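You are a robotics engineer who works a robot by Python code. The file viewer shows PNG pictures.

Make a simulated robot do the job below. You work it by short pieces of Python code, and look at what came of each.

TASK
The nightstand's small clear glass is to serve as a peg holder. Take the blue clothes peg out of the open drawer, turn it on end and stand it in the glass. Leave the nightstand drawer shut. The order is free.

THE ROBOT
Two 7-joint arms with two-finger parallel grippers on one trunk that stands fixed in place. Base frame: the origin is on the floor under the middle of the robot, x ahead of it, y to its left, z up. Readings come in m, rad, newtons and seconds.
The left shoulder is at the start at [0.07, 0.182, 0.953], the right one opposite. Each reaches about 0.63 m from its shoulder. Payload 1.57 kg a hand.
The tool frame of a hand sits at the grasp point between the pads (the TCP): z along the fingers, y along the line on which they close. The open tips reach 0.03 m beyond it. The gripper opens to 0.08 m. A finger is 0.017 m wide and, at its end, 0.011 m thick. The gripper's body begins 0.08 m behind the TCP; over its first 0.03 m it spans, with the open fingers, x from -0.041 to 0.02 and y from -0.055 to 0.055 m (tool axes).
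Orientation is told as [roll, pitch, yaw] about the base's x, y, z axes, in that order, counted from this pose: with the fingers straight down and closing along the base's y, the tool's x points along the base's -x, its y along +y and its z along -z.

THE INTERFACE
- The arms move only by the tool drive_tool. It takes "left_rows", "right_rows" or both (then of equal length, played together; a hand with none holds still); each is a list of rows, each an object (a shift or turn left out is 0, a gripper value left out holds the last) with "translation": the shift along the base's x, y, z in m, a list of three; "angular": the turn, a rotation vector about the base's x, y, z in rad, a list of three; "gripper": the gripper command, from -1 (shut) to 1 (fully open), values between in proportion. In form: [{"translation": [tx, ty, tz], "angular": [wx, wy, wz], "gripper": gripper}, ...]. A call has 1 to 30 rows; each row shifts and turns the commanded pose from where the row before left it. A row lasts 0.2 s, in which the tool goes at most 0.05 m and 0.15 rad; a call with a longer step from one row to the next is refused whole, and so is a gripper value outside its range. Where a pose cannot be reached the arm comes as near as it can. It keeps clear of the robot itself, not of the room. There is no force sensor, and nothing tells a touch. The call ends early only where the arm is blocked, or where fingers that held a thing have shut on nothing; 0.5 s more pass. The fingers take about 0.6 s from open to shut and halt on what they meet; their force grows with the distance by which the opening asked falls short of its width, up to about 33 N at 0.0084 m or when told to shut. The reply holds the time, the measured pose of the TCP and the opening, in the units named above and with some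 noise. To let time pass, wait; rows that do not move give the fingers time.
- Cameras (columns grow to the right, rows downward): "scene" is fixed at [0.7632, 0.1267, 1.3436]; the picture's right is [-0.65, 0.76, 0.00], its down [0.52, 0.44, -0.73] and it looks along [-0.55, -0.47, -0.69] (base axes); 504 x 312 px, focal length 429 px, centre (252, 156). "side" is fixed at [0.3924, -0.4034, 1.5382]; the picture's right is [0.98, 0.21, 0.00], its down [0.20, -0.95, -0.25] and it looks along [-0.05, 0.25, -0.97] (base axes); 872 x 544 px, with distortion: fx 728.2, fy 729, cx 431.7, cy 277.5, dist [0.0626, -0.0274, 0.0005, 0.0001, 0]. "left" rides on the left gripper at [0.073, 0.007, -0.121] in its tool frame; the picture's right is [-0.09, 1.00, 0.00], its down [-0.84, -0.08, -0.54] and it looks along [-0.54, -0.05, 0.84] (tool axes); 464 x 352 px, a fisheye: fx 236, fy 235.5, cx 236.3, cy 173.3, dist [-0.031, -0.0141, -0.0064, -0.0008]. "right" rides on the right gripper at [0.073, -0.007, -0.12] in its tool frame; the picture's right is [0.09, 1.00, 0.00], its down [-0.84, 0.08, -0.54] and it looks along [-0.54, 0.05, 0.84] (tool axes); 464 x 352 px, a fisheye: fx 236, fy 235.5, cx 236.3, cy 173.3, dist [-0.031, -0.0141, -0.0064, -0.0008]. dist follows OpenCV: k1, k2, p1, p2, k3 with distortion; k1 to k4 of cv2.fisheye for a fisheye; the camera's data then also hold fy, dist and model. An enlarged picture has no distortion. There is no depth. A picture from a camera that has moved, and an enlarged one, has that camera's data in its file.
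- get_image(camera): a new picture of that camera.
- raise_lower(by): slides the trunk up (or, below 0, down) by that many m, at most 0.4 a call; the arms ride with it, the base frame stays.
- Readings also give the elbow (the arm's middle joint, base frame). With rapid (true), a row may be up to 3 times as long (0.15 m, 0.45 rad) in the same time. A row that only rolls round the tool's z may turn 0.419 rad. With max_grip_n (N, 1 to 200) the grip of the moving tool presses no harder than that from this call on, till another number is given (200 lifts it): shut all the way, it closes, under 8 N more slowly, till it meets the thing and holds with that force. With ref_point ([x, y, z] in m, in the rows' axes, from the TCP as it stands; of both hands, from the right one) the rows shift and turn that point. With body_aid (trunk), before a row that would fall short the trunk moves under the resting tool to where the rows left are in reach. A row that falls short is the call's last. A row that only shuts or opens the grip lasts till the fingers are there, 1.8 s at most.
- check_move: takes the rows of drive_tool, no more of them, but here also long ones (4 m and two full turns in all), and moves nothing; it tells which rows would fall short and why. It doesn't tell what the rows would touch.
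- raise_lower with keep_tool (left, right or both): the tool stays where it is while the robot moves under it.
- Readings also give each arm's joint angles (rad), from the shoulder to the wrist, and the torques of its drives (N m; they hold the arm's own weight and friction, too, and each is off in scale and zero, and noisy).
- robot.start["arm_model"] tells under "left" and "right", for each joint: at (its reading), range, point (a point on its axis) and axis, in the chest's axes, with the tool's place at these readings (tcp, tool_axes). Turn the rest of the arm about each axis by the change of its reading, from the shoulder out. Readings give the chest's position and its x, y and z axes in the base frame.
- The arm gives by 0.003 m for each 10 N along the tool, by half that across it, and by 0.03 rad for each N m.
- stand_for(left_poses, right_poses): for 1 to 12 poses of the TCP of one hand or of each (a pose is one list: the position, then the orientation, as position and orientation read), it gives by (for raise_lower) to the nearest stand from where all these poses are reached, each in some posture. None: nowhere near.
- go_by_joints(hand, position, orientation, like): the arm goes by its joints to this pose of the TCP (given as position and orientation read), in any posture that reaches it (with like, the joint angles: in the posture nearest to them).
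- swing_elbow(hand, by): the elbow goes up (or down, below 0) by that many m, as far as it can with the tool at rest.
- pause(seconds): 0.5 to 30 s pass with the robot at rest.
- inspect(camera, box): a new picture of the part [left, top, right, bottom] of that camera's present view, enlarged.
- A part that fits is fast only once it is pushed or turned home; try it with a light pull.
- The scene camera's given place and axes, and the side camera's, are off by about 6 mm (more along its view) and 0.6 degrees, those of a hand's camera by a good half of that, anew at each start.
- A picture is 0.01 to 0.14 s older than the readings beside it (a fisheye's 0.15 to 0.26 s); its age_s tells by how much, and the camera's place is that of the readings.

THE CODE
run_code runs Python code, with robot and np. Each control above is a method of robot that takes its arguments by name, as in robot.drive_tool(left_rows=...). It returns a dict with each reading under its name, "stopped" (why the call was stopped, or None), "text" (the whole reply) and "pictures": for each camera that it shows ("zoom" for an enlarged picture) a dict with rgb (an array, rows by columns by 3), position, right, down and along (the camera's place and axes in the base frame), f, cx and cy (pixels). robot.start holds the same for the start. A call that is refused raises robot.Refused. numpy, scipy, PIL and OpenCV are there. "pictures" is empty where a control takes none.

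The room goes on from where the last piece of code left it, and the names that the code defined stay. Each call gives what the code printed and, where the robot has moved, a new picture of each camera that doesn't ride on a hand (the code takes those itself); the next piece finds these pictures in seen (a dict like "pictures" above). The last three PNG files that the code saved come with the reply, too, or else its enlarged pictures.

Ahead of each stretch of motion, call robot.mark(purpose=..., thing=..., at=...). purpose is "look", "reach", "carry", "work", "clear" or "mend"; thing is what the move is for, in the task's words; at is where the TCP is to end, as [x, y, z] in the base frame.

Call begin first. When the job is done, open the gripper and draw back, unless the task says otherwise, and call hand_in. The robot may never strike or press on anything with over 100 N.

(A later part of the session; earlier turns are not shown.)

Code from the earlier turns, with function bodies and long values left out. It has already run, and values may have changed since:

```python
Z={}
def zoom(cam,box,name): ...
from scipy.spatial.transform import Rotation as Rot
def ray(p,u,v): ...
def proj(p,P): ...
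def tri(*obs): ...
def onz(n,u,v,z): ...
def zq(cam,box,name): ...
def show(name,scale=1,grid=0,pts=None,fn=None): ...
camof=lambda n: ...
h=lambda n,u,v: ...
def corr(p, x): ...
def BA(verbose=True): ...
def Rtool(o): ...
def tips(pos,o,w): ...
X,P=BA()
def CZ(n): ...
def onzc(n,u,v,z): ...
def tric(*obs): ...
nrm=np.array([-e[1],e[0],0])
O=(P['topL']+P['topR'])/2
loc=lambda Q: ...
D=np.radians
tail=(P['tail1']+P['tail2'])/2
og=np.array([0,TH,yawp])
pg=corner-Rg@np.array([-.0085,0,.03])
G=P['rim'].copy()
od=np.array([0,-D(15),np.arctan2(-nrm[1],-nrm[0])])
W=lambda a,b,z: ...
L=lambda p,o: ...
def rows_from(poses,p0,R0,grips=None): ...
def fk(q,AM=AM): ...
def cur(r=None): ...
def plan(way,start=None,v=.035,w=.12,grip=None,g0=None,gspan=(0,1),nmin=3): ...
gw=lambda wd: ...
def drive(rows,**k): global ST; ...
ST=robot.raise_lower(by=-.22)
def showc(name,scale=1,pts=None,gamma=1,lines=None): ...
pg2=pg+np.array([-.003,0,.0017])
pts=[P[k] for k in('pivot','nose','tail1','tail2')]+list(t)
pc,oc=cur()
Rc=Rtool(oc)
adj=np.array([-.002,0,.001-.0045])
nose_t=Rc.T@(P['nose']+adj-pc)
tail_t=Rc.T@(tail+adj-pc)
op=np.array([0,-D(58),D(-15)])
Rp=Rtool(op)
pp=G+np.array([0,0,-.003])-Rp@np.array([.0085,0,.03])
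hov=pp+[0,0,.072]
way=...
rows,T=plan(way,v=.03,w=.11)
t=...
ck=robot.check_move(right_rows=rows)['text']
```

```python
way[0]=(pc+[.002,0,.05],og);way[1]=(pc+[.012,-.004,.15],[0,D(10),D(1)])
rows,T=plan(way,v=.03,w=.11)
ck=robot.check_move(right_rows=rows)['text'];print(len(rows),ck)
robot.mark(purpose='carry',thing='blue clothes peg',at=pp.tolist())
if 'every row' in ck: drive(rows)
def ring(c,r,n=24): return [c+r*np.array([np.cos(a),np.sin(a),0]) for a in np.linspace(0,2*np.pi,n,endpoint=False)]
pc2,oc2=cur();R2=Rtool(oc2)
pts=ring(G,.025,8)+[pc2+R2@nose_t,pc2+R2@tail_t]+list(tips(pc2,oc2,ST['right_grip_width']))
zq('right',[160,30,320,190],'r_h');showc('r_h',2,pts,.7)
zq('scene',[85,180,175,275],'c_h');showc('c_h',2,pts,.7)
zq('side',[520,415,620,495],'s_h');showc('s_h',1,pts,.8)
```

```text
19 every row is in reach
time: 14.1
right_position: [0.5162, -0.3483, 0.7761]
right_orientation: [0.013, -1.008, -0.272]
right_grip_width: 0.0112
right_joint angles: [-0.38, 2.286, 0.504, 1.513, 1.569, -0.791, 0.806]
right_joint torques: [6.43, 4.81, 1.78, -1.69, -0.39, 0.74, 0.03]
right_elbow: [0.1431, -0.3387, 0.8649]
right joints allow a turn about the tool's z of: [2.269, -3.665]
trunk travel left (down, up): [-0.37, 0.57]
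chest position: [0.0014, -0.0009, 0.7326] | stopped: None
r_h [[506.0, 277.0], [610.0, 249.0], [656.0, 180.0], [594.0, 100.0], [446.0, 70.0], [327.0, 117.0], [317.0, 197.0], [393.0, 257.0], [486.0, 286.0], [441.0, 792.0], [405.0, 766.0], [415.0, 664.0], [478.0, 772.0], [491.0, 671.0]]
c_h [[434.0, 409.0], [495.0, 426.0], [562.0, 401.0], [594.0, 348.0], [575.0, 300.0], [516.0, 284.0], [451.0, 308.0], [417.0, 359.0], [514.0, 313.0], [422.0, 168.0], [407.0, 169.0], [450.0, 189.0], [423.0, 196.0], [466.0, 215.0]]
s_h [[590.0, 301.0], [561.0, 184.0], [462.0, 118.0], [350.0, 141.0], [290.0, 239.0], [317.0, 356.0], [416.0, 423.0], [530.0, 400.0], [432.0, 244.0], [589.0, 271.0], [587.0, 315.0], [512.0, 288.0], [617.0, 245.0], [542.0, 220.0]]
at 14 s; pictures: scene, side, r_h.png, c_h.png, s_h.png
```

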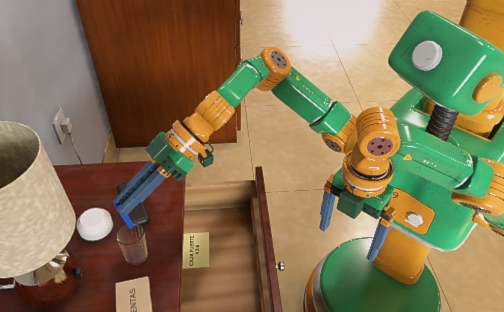

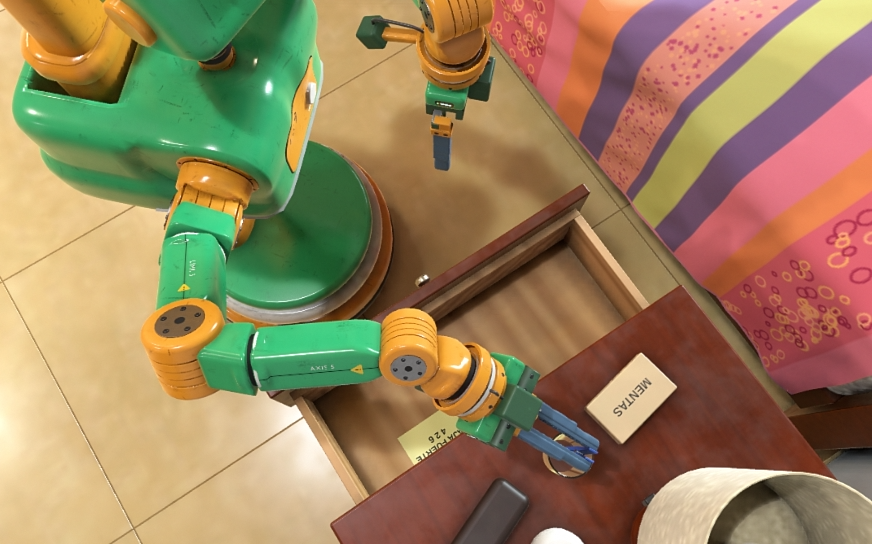

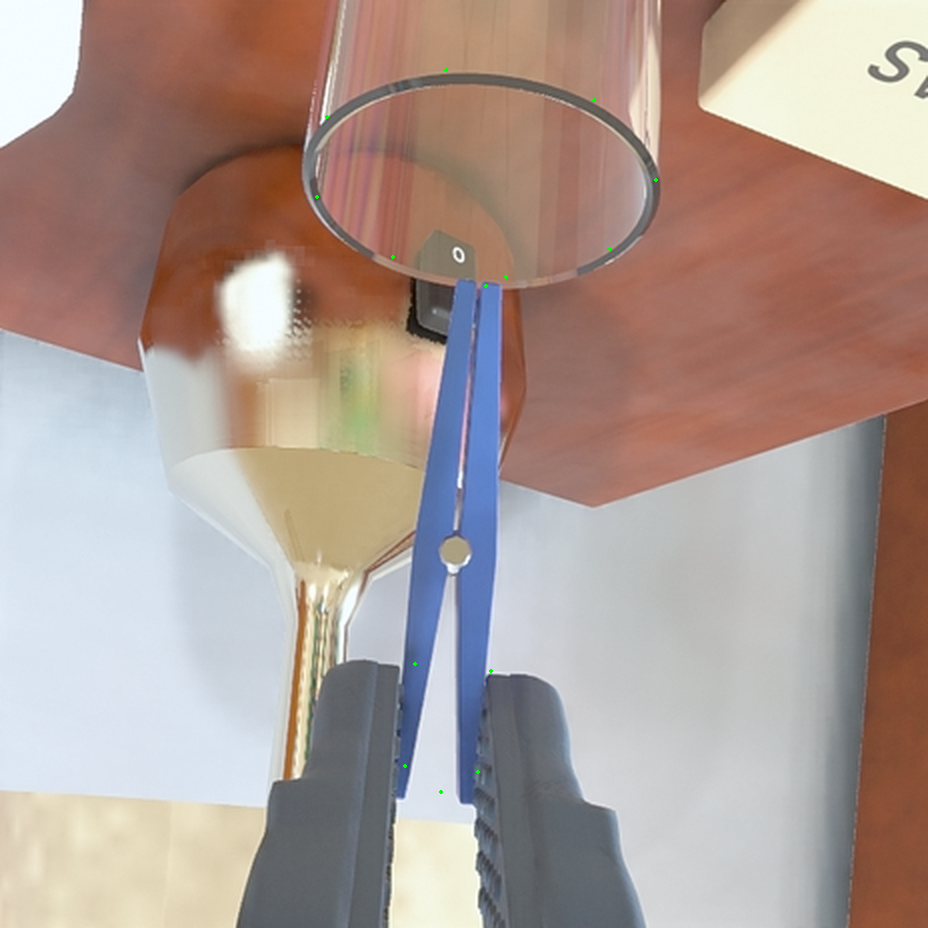

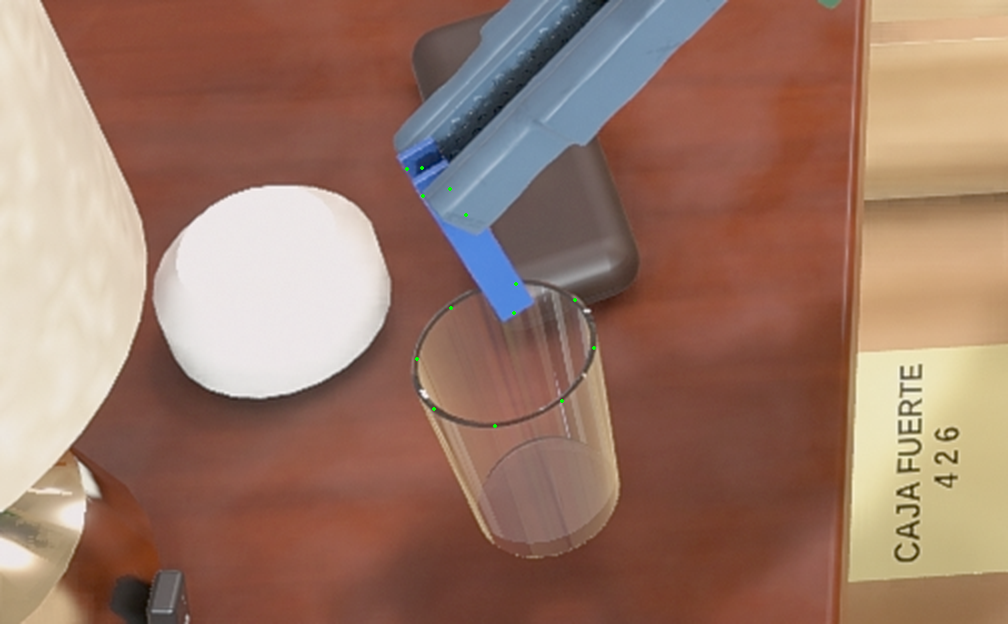

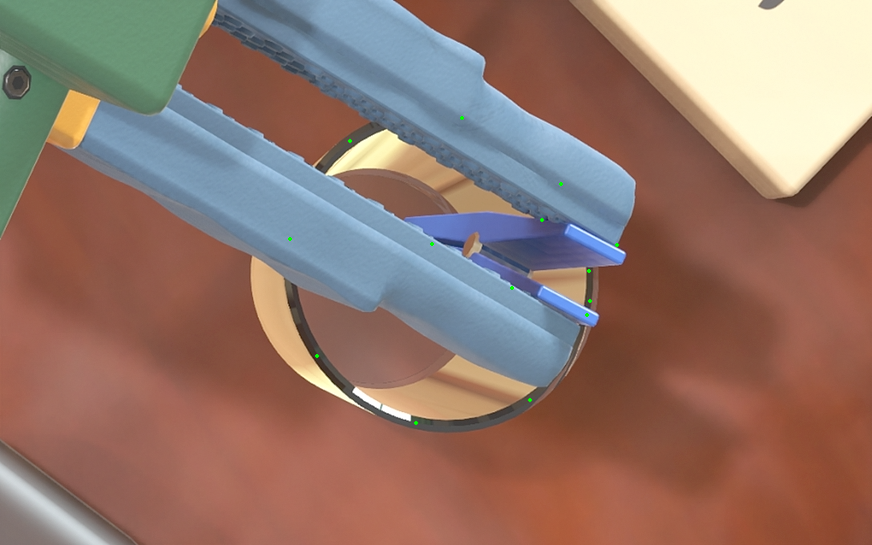

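```python
zs=np.linspace(0,.07,29);an=np.linspace(0,2*np.pi,120,endpoint=False)
GW=np.array([[ (r0-.075*z)*np.cos(a),(r0-.075*z)*np.sin(a),-z] for r0 in(.024,.026) for z in zs for a in an])+G
def boxd(Q,lo,hi): return np.linalg.norm(np.maximum(np.maximum(np.array(lo)-Q,Q-np.array(hi)),0),axis=1).min()
def clear(p,R,w):
    Q=(GW-p)@R;Q2=Q.copy();Q2[:,1]=abs(Q2[:,1])
    f=min(boxd(Q2,[-.0085,w/2,0],[.0085,w/2+.011,.03]),boxd(Q2,[-.0085,w/2,-.08],[.0085,w/2+.015,0]))
    a=(nose_t-tail_t);Ln=np.linalg.norm(a);a/=Ln;B=np.stack([a,[0,1,0],np.cross(a,[0,1,0])],1)
    g=boxd((Q-tail_t)@B,[0,-.005,-.0045],[Ln,.005,.0045]);return f,g
hd=np.array([np.cos(op[2]),np.sin(op[2]),0])
for pit in (58,54,50):
    R=Rtool([0,-D(pit),op[2]])
    for dx in (-.002,0,.002,.004,.006):
        s=''
        for dz in (0,.003,.006,.009):
            p=G+hd*dx-[0,0,dz]-R@np.array([.0085,0,.03]);f,g=clear(p,R,.017)
            s+=f' | dz{dz*1e3:.0f} f{f*1e3:.1f} g{g*1e3:.1f} drop{1e3*((p+R@nose_t)[2]-.6137):.0f}'
        print(pit,dx,s)
```

```text
58 -0.002  | dz0 f4.3 g7.3 drop17 | dz3 f2.9 g7.1 drop14 | dz6 f1.0 g6.9 drop11 | dz9 f0.0 g6.6 drop8
58 0  | dz0 f4.5 g9.1 drop17 | dz3 f3.5 g8.9 drop14 | dz6 f1.8 g8.7 drop11 | dz9 f0.0 g8.4 drop8
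58 0.002  | dz0 f4.4 g10.8 drop17 | dz3 f4.1 g10.6 drop14 | dz6 f2.6 g10.4 drop11 | dz9 f0.7 g10.1 drop8
58 0.004  | dz0 f4.1 g11.1 drop17 | dz3 f3.6 g10.6 drop14 | dz6 f3.0 g10.2 drop11 | dz9 f1.5 g9.8 drop8
58 0.006  | dz0 f3.5 g9.3 drop17 | dz3 f2.9 g8.8 drop14 | dz6 f2.1 g8.3 drop11 | dz9 f1.3 g7.9 drop8
54 -0.002  | dz0 f4.3 g4.0 drop17 | dz3 f3.2 g3.7 drop14 | dz6 f1.6 g3.5 drop11 | dz9 f0.0 g3.3 drop8
54 0  | dz0 f4.5 g5.9 drop17 | dz3 f3.8 g5.6 drop14 | dz6 f2.4 g5.4 drop11 | dz9 f0.7 g5.2 drop8
54 0.002  | dz0 f4.4 g7.7 drop17 | dz3 f4.0 g7.4 drop14 | dz6 f3.2 g7.2 drop11 | dz9 f1.6 g7.1 drop8
54 0.004  | dz0 f4.1 g9.5 drop17 | dz3 f3.5 g9.2 drop14 | dz6 f2.7 g9.0 drop11 | dz9 f1.7 g8.9 drop8
54 0.006  | dz0 f3.5 g9.0 drop17 | dz3 f2.7 g8.4 drop14 | dz6 f1.8 g7.7 drop11 | dz9 f0.8 g7.1 drop8
50 -0.002  | dz0 f4.4 g0.7 drop18 | dz3 f3.5 g0.7 drop15 | dz6 f2.2 g0.7 drop12 | dz9 f0.7 g0.6 drop9
50 0  | dz0 f4.5 g2.6 drop18 | dz3 f4.1 g2.6 drop15 | dz6 f2.9 g2.3 drop12 | dz9 f1.5 g2.0 drop9
50 0.002  | dz0 f4.4 g4.5 drop18 | dz3 f3.9 g4.4 drop15 | dz6 f3.1 g4.1 drop12 | dz9 f2.1 g3.8 drop9
50 0.004  | dz0 f4.0 g6.4 drop18 | dz3 f3.3 g6.2 drop15 | dz6 f2.4 g5.9 drop12 | dz9 f1.3 g5.6 drop9
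50 0.006  | dz0 f3.5 g8.2 drop18 | dz3 f2.6 g7.9 drop15 | dz6 f1.5 g7.1 drop12 | dz9 f0.4 g6.2 drop9
at 14 s; pictures: none, as the robot has not moved
```

```python
op=np.array([0,-D(56.5),op[2]]);Rp=Rtool(op)
pp=G+hd*.003-[0,0,.006]-Rp@np.array([.0085,0,.03])
robot.mark(purpose='carry',thing='blue clothes peg',at=pp.tolist())
rows,T=plan([(pp,op)],v=.016)
ck=robot.check_move(right_rows=rows)['text'];print(len(rows),ck,pp)
if 'every row' in ck: drive(rows)
pc2,oc2=cur();print(clear(pc2,Rtool(oc2),.017))
zq('right',[160,50,320,210],'r_i');showc('r_i',2,None,.7)
zq('scene',[95,205,175,275],'c_i');showc('c_i',2,None,.7)
zq('side',[520,415,620,495],'s_i');showc('s_i',1,ring(G,.025,8),.8)
```

```text
7 every row is in reach [ 0.519  -0.3501  0.7011]
time: 15.9
right_position: [0.518, -0.35, 0.6997]
right_orientation: [-0.002, -0.994, -0.26]
right_grip_width: 0.0112
right_joint angles: [-0.464, 2.234, 0.368, 1.689, 1.243, -0.639, 1.14]
right_joint torques: [6.97, 4.69, 1.89, -1.99, -0.3, 0.42, -0.01]
right_elbow: [0.1496, -0.3509, 0.8513]
right joints allow a turn about the tool's z of: [1.92, -4.363]
trunk travel left (down, up): [-0.37, 0.57]
chest position: [0.0015, -0.001, 0.733] | stopped: None
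(np.float64(0.0020045994055191553), np.float64(0.009522550373646393))
s_i [[590.0, 301.0], [561.0, 184.0], [462.0, 118.0], [350.0, 141.0], [290.0, 239.0], [317.0, 356.0], [416.0, 423.0], [530.0, 400.0]]
at 16 s; pictures: scene, side, r_i.png, c_i.png, s_i.png
```

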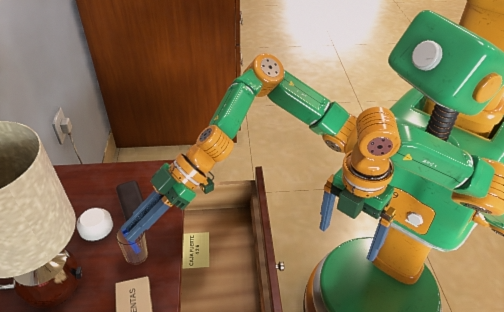

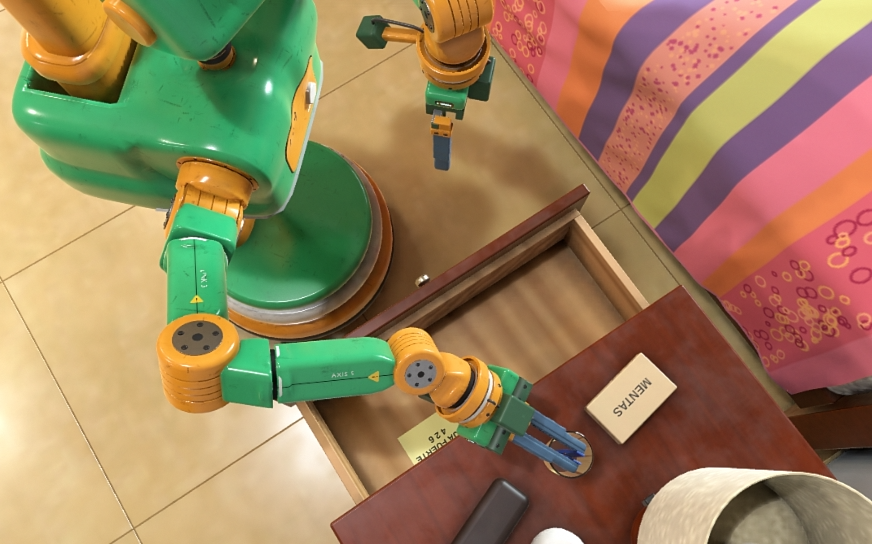

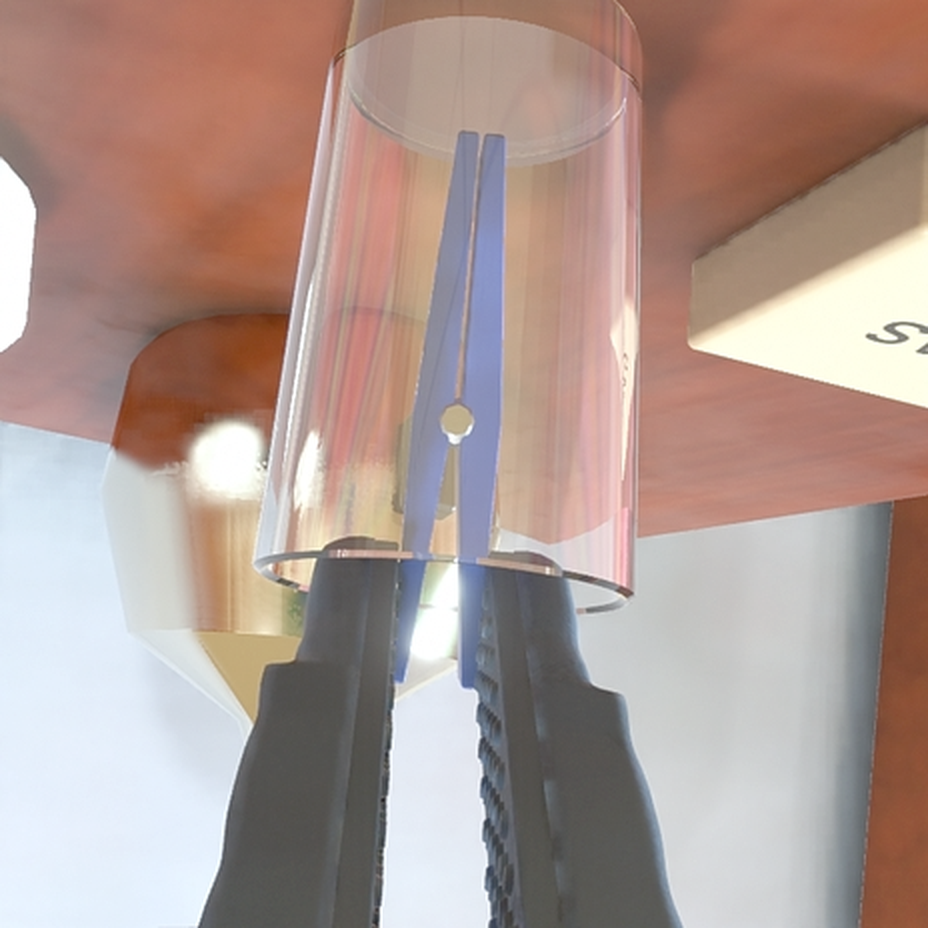

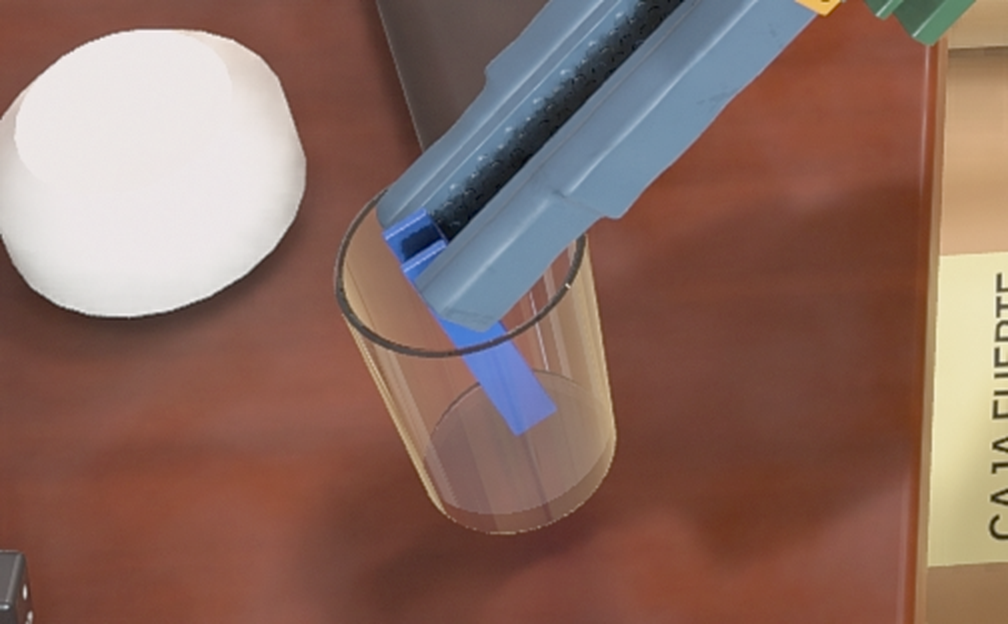

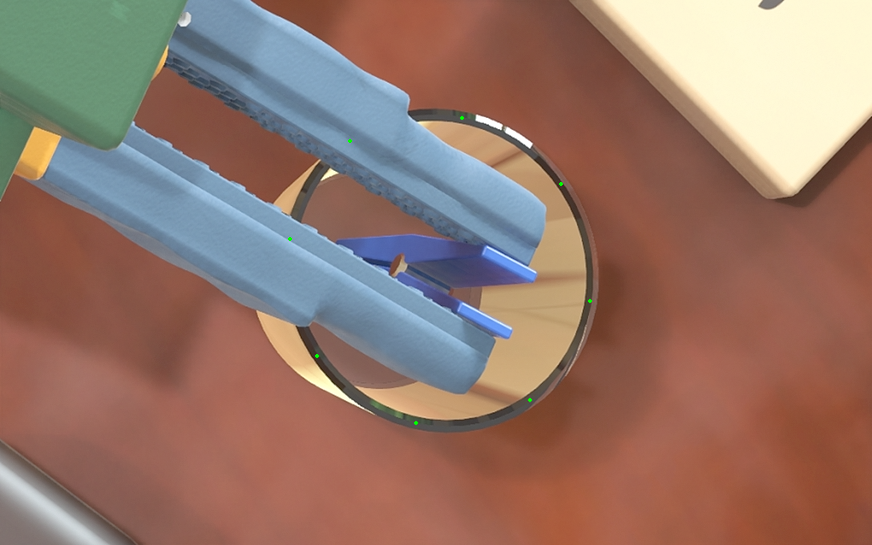

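```python
robot.mark(purpose='clear',thing='blue clothes peg',at=(pp+[-.02,.005,.03]).tolist())
drive([{'gripper':gw(.017)}])
zq('right',[160,50,320,210],'r_j');showc('r_j',2,None,.7)
zq('scene',[95,205,175,275],'c_j');showc('c_j',2,None,.7)
zq('left',[40,30,300,260],'l_j');showc('l_j',2,None,.7)
```

```text
time: 16.5
right_position: [0.519, -0.3506, 0.7007]
right_orientation: [-0.008, -0.988, -0.255]
right_grip_width: 0.0171
right_joint angles: [-0.466, 2.241, 0.37, 1.679, 1.262, -0.641, 1.122]
right_joint torques: [7.09, 4.52, 1.87, -1.71, -0.43, 0.43, 0.06]
right_elbow: [0.1515, -0.3447, 0.8513]
right joints allow a turn about the tool's z of: [1.92, -4.363]
trunk travel left (down, up): [-0.37, 0.57]
chest position: [0.0015, -0.0009, 0.733] | stopped: None
at 17 s; pictures: scene, side, r_j.png, c_j.png, l_j.png
```

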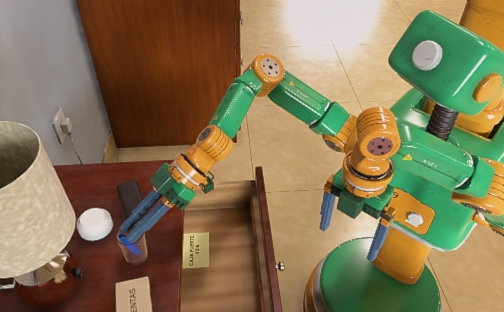

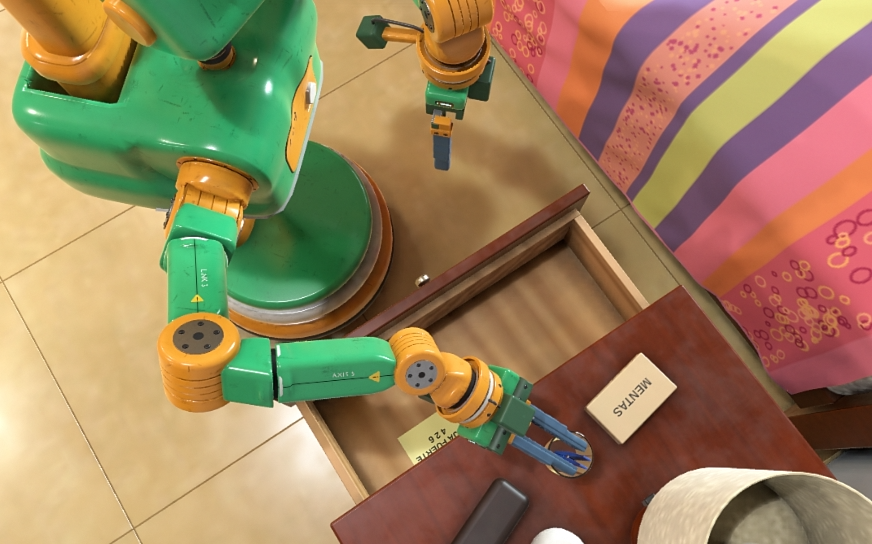

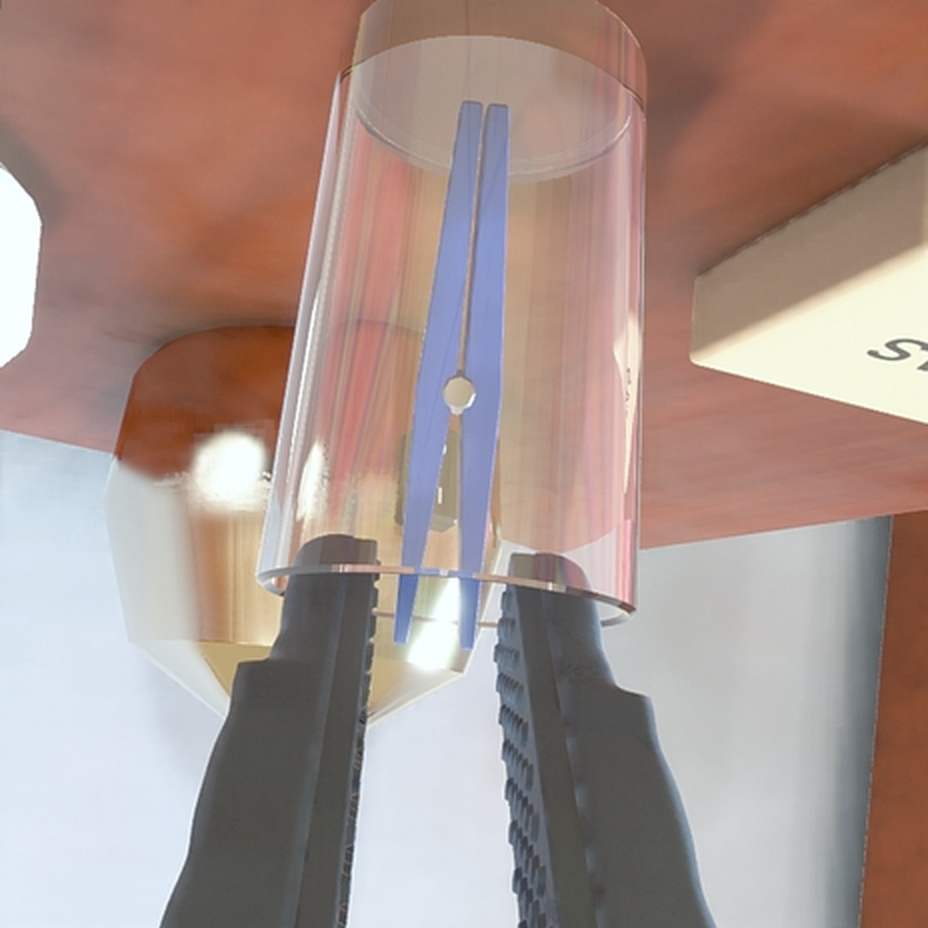

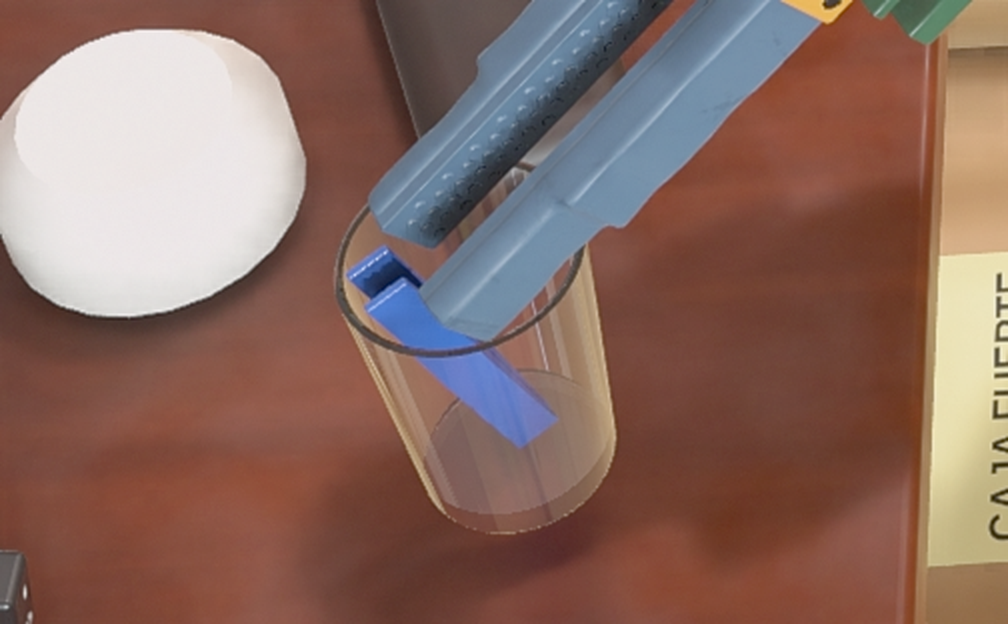

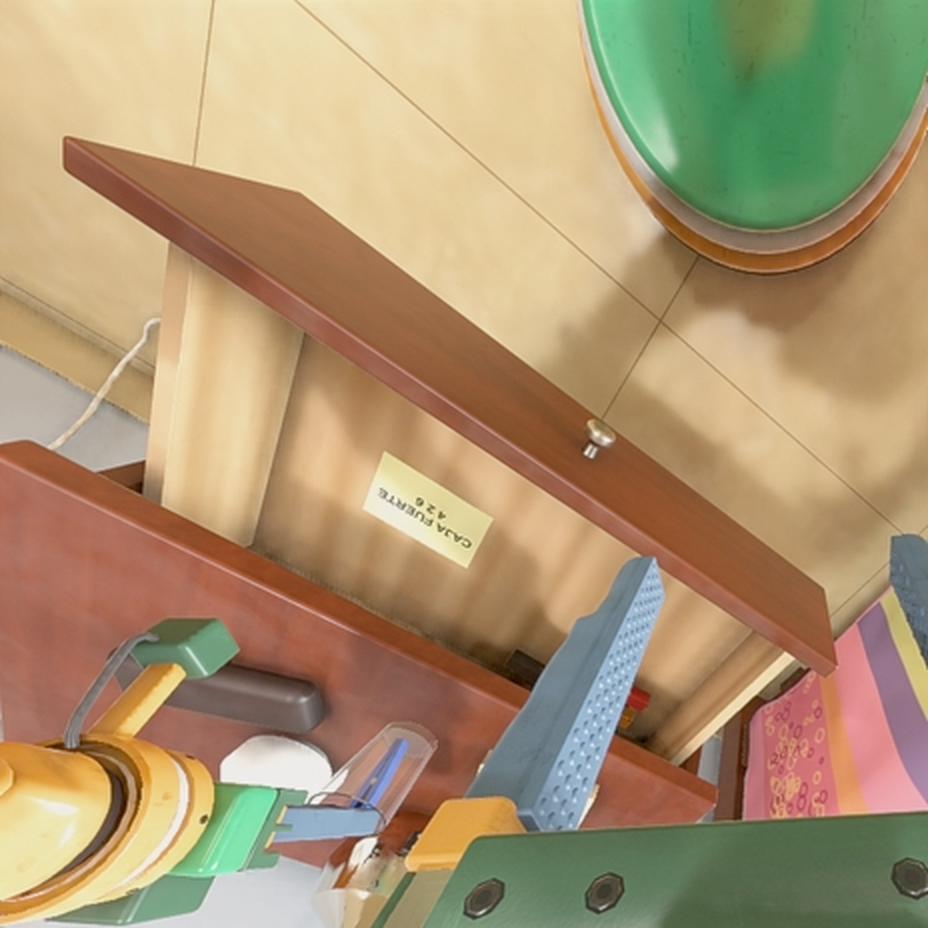

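```python
zq('side',[385,250,460,310],'s_k');zq('scene',[258,250,302,282],'c_k')
kp=[W(0,.19,.525),W(0,.216,.525),W(-.01,.21,.525),W(.01,.21,.525)]
showc('s_k',1,kp);showc('c_k',2,kp)
Rd=Rot.from_rotvec([0,-D(11),0]).as_matrix()@Rtool([0,0,od[2]])
od2=Rot.from_matrix(Rd@np.diag([-1,1,-1.])).as_euler('xyz');print(od2)
tcp_for=lambda a,b,z,R=Rd:W(a,b,z)-R@np.array([-.0085,0,.03])
pc,oc=cur()
a0=tcp_for(0,.228,.517)
way=[(pc-hd*.016+[0,0,.026],oc),(np.array([.43,-.30,.725]),[0,-D(42),D(-22)]),(tcp_for(-.025,.165,.63),[od2[0]*.7,-D(16),D(-39)]),(tcp_for(-.008,.225,.59),od2),(a0,od2)]
rows,T=plan(way,v=.032,w=.11,grip=-1,g0=gw(.017),gspan=(.4,.45))
for t,r in zip(T,rows):
    R=Rtool(t[3:]);print(loc(t[:3]+R@np.array([-.0085,0,.03])),'cam',t[:3]+R@np.array([.073,-.007,-.12]),'wrist',t[:3]-R[:,2]*.21,round(clear(t[:3],R,.017)[0],4),r.get('gripper'))
print(robot.check_move(right_rows=rows+[{'translation':(-nrm*.215).tolist()}])['text'])
```

```text
s_k [[509.0, 376.0], [418.0, 242.0], [386.0, 307.0], [492.0, 239.0]]
c_k [[361.0, 327.0], [591.0, 312.0], [526.0, 239.0], [550.0, 394.0]]
[ 0.1371 -0.1349 -0.7981]
[ 0.0107 -0.0945  0.7031] cam [ 0.377  -0.3202  0.7176] wrist [ 0.3452 -0.304   0.8281] 0.0065 None
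[ 0.0027 -0.0786  0.7171] cam [ 0.3602 -0.3142  0.7325] wrist [ 0.329  -0.298   0.8432] 0.0194 None
[-0.0073 -0.048   0.7142] cam [ 0.335  -0.2937  0.7439] wrist [ 0.3134 -0.2791  0.857 ] 0.0315 None
[-0.0144 -0.0194  0.7109] cam [ 0.3155 -0.2721  0.7567] wrist [ 0.305  -0.2606  0.8717] 0.0524 None
[-0.0202  0.0111  0.707 ] cam [ 0.2972 -0.2491  0.7683] wrist [ 0.2973 -0.2417  0.8842] 0.079 None
[-0.0246  0.0425  0.6977] cam [ 0.2802 -0.2261  0.7735] wrist [ 0.2899 -0.2245  0.8892] 0.1079 None
[-0.0273  0.0733  0.6835] cam [ 0.2655 -0.2043  0.7727] wrist [ 0.2834 -0.2098  0.8872] 0.1377 -0.8937499999999998
[-0.0282  0.1031  0.6669] cam [ 0.2527 -0.1836  0.7679] wrist [ 0.2775 -0.1969  0.8805] 0.1681 -1.0
[-0.0274  0.1322  0.6493] cam [ 0.2416 -0.1633  0.7607] wrist [ 0.2717 -0.1848  0.8707] 0.1981 -1.0
[-0.0244  0.1612  0.6321] cam [ 0.2318 -0.1423  0.7524] wrist [ 0.2659 -0.172   0.8593] 0.2278 -1.0
[-0.0185  0.191   0.6174] cam [ 0.2232 -0.1193  0.7456] wrist [ 0.26   -0.1574  0.8489] 0.2575 -1.0
[-0.0109  0.2186  0.6005] cam [ 0.2161 -0.0971  0.7348] wrist [ 0.2542 -0.1426  0.8345] 0.2854 -1.0
[-0.0052  0.2277  0.5712] cam [ 0.2149 -0.0873  0.7065] wrist [ 0.2531 -0.1341  0.8056] 0.297 -1.0
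[-0.0024  0.2291  0.5441] cam [ 0.216  -0.0843  0.6794] wrist [ 0.2541 -0.1311  0.7786] 0.302 -1.0
[-0.0008  0.2286  0.526 ] cam [ 0.2174 -0.0835  0.6614] wrist [ 0.2556 -0.1303  0.7605] 0.304 -1.0
[-0.     0.228  0.517] cam [ 0.2184 -0.0834  0.6523] wrist [ 0.2566 -0.1302  0.7514] 0.3047 -1.0
every row is in reach
at 17 s; pictures: scene, side, s_k.png, c_k.png
```

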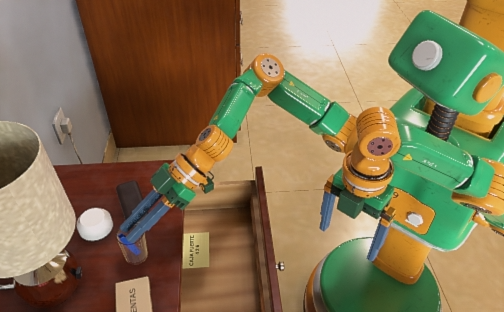

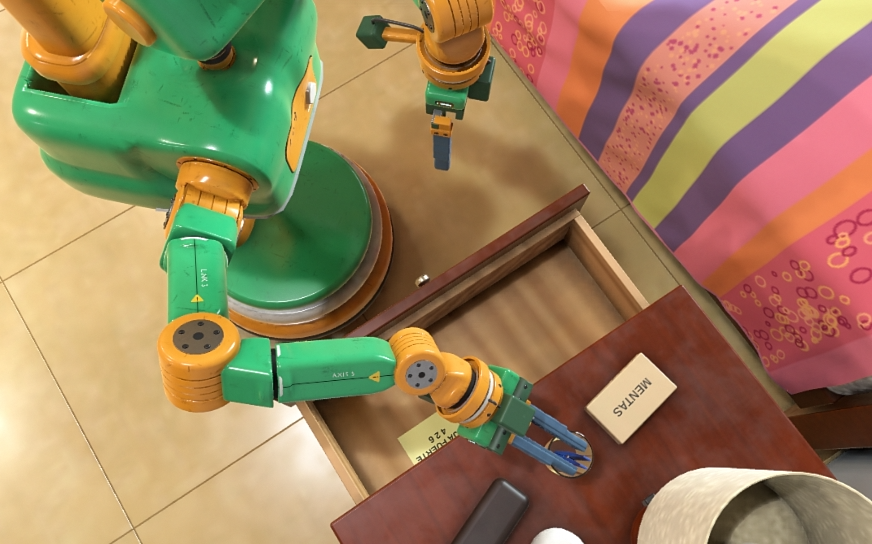

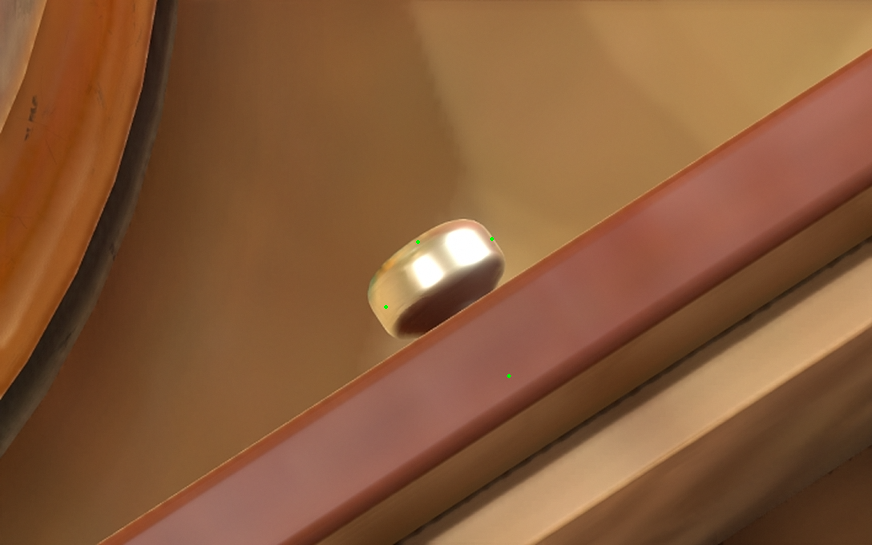

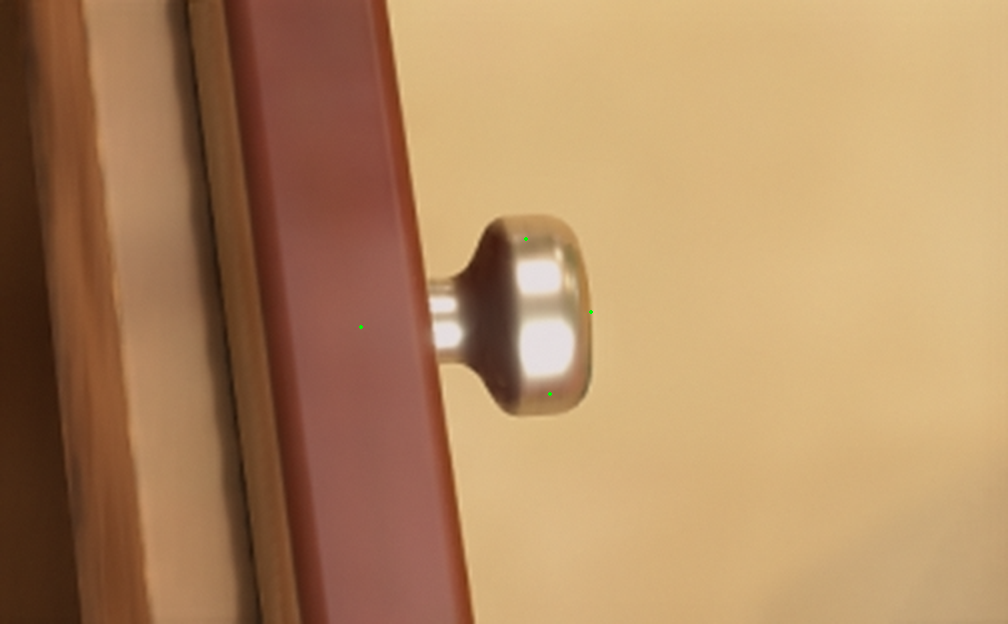

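```python
robot.mark(purpose='reach',thing='nightstand drawer',at=a0.tolist())
drive(rows)
pc2,oc2=cur();print(loc(pc2+Rtool(oc2)@np.array([-.0085,0,.03])))
zq('right',[110,10,360,260],'r_k');showc('r_k',2,kp,.7)
zq('left',[60,30,260,200],'l_k');showc('l_k',2,kp,.7)
zq('scene',[95,205,175,275],'c_j2');showc('c_j2',1.5,None,.7)
```

```text
time: 20.1
right_position: [0.2948, -0.1288, 0.5444]
right_orientation: [0.135, -0.133, -0.797]
right_grip_width: 0.0001
right_joint angles: [-0.838, 2.464, 0.892, 2.412, 1.632, -1.059, 2.363]
right_joint torques: [5.2, 0.75, 1.22, -1.05, -0.15, 0.05, -0.02]
right_elbow: [0.2145, -0.3032, 0.8416]
right joints allow a turn about the tool's z of: [0.524, -5.236]
trunk travel left (down, up): [-0.37, 0.57]
chest position: [0.0014, -0.0004, 0.7322] | stopped: None
[-0.0004  0.2304  0.5161]
r_k [[461.0, 716.0], [470.0, 656.0], [434.0, 671.0], [501.0, 671.0]]
l_k [[586.0, 538.0], [610.0, 499.0], [587.0, 495.0], [621.0, 521.0]]
at 20 s; pictures: scene, side, r_k.png, l_k.png, c_j2.png
```

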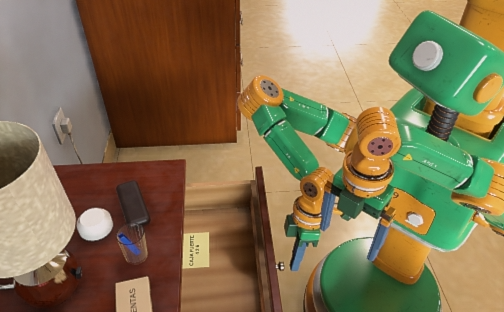

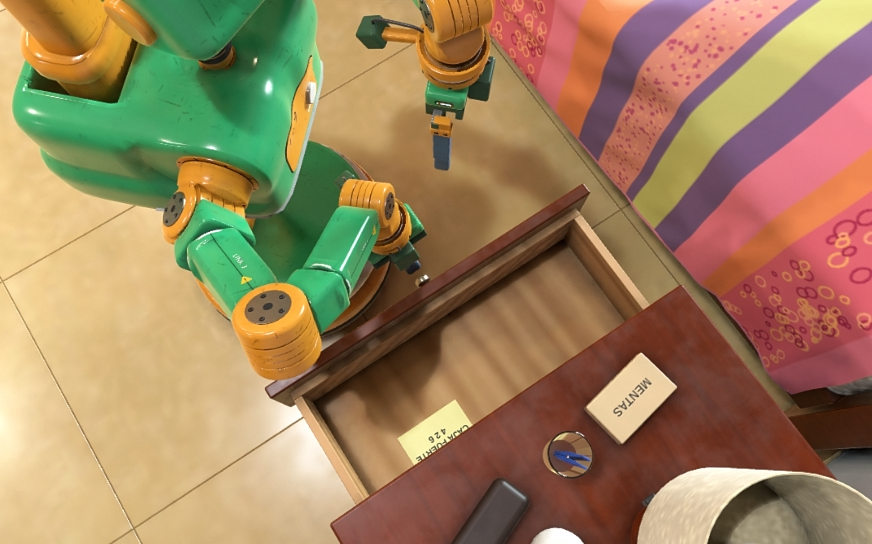

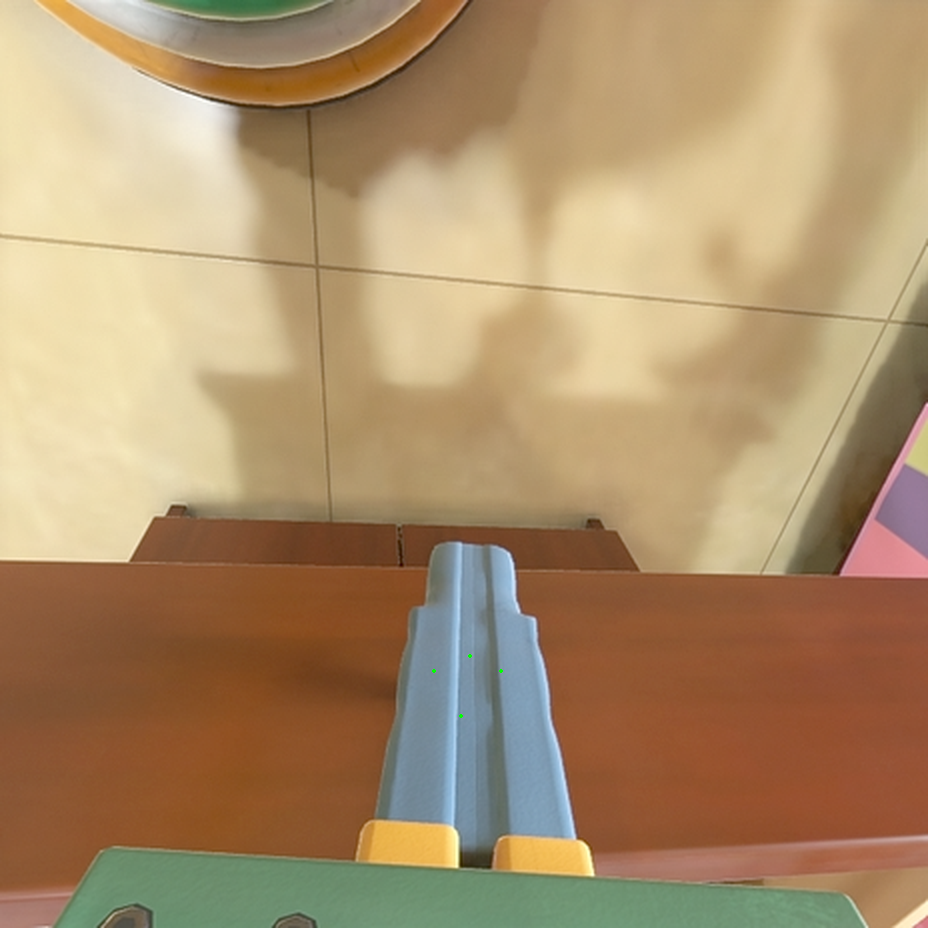

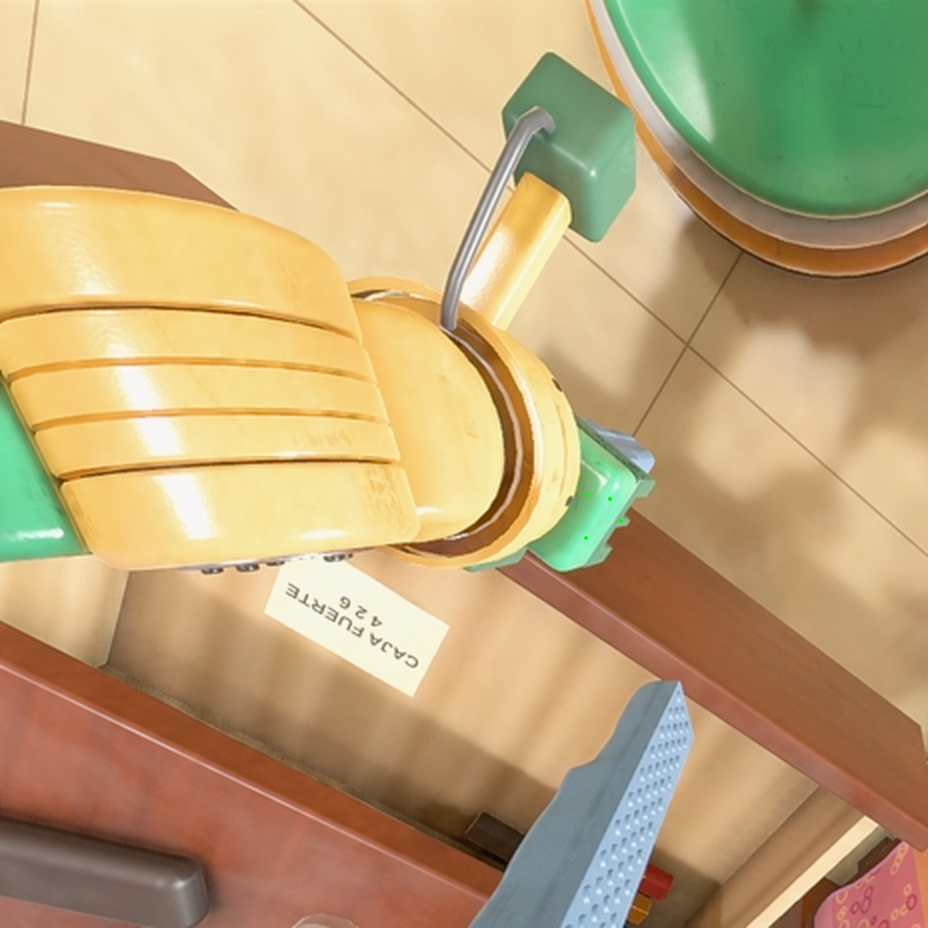

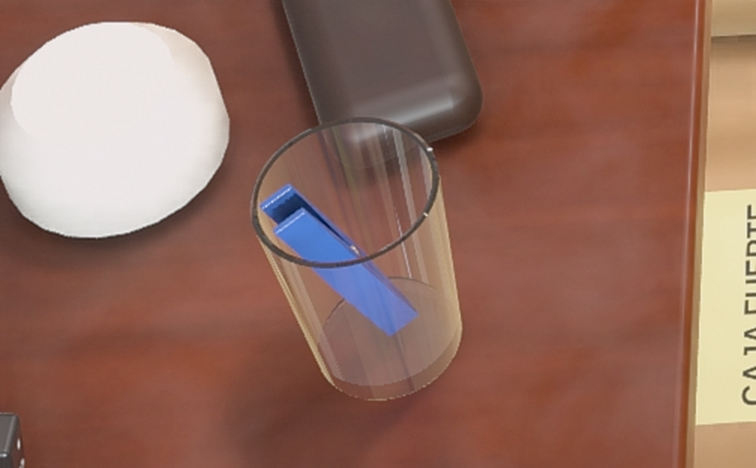

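```python
o1,d1=ray(CZ('r_k'),153/2,517/2);o2,d2=ray(CZ('r_k'),618/2,531/2)
for z in (.04,.05,.06,.07,.08,.09,.1):
    a=loc(o1+d1*(z-o1[2])/d1[2]);b=loc(o2+d2*(z-o2[2])/d2[2]);print(a,b,b[0]-a[0])
o,d=ray(CZ('l_j'),300/2,192/2);tt=(.19-(o-O)@nrm)/(d@nrm);print('panel bottom',loc(o+d*tt))
```

```text
[-0.2638 -0.022   0.04  ] [ 0.2683 -0.0203  0.04  ] 0.5320750712964346
[-0.2599 -0.0162  0.05  ] [ 0.2634 -0.0146  0.05  ] 0.5233711263531804
[-0.2561 -0.0105  0.06  ] [ 0.2586 -0.0088  0.06  ] 0.5146671814099262
[-0.2522 -0.0047  0.07  ] [ 0.2537 -0.003   0.07  ] 0.5059632364666719
[-0.2484  0.0011  0.08  ] [0.2489 0.0027 0.08  ] 0.49725929152341775
[-0.2445  0.0069  0.09  ] [0.2441 0.0085 0.09  ] 0.48855534658016364
[-0.2406  0.0127  0.1   ] [0.2392 0.0142 0.1   ] 0.47985140163690926
panel bottom [-0.2583  0.19    0.4462]
at 20 s; pictures: none, as the robot has not moved
```

```python
a1=tcp_for(0,.014,.517)
robot.mark(purpose='work',thing='nightstand drawer',at=a1.tolist())
pc,oc=cur()
sp=np.array([7,8,10,15,20,22,22,22,22,20,16,12,8,5,3.5,2.5]);fr=np.cumsum(sp)/sp.sum()
rows=rows_from([(pc+(a1-pc)*f,Rtool(oc+(od2-oc)*f)) for f in fr],pc,Rtool(oc))
ck=robot.check_move(right_rows=rows)['text'];print(ck)
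if 'every row' in ck: drive(rows)
pc2,oc2=cur();print(loc(pc2+Rtool(oc2)@np.array([-.0085,0,.03])))
kp=[W(s*.2575,-.01,z) for s in(-1,1) for z in(.06,.446,.579)]+[W(0,.015,.525)]
Z['r_m']=robot.get_image(camera='right')['pictures']['right'];showc('r_m',2,kp,.7)
zq('left',[40,70,260,260],'l_m');showc('l_m',2,kp,.7)
zq('scene',[150,240,230,310],'c_m');showc('c_m',2,kp,.7)
```

```text
every row is in reach
time: 23.5
right_position: [0.4457, -0.2814, 0.5464]
right_orientation: [0.134, -0.123, -0.795]
right_grip_width: 0.0001
right_joint angles: [-1.058, 2.307, 0.817, 1.381, 1.92, -1.131, 1.169]
right_joint torques: [10.35, 1.84, 1.97, -4.47, -2.2, 1.88, 0.01]
right_elbow: [0.2171, -0.3314, 0.7963]
right joints allow a turn about the tool's z of: [1.92, -4.189]
trunk travel left (down, up): [-0.37, 0.57]
chest position: [0.0004, 0.0005, 0.7331] | stopped: None
[-0.0008  0.016   0.5179]
r_m [[230.0, 126.0], [56.0, 288.0], [-30.0, 442.0], [616.0, 140.0], [798.0, 299.0], [898.0, 429.0], [473.0, 332.0]]
l_m [[460.0, 183.0], [154.0, 249.0], [-100.0, 303.0], [810.0, 436.0], [782.0, 619.0], [765.0, 739.0], [487.0, 498.0]]
c_m [[578.0, 354.0], [481.0, -313.0], [436.0, -619.0], [560.0, 2017.0], [412.0, 1593.0], [334.0, 1373.0], [524.0, 286.0]]
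at 23 s; pictures: scene, side, r_m.png, l_m.png, c_m.png
```

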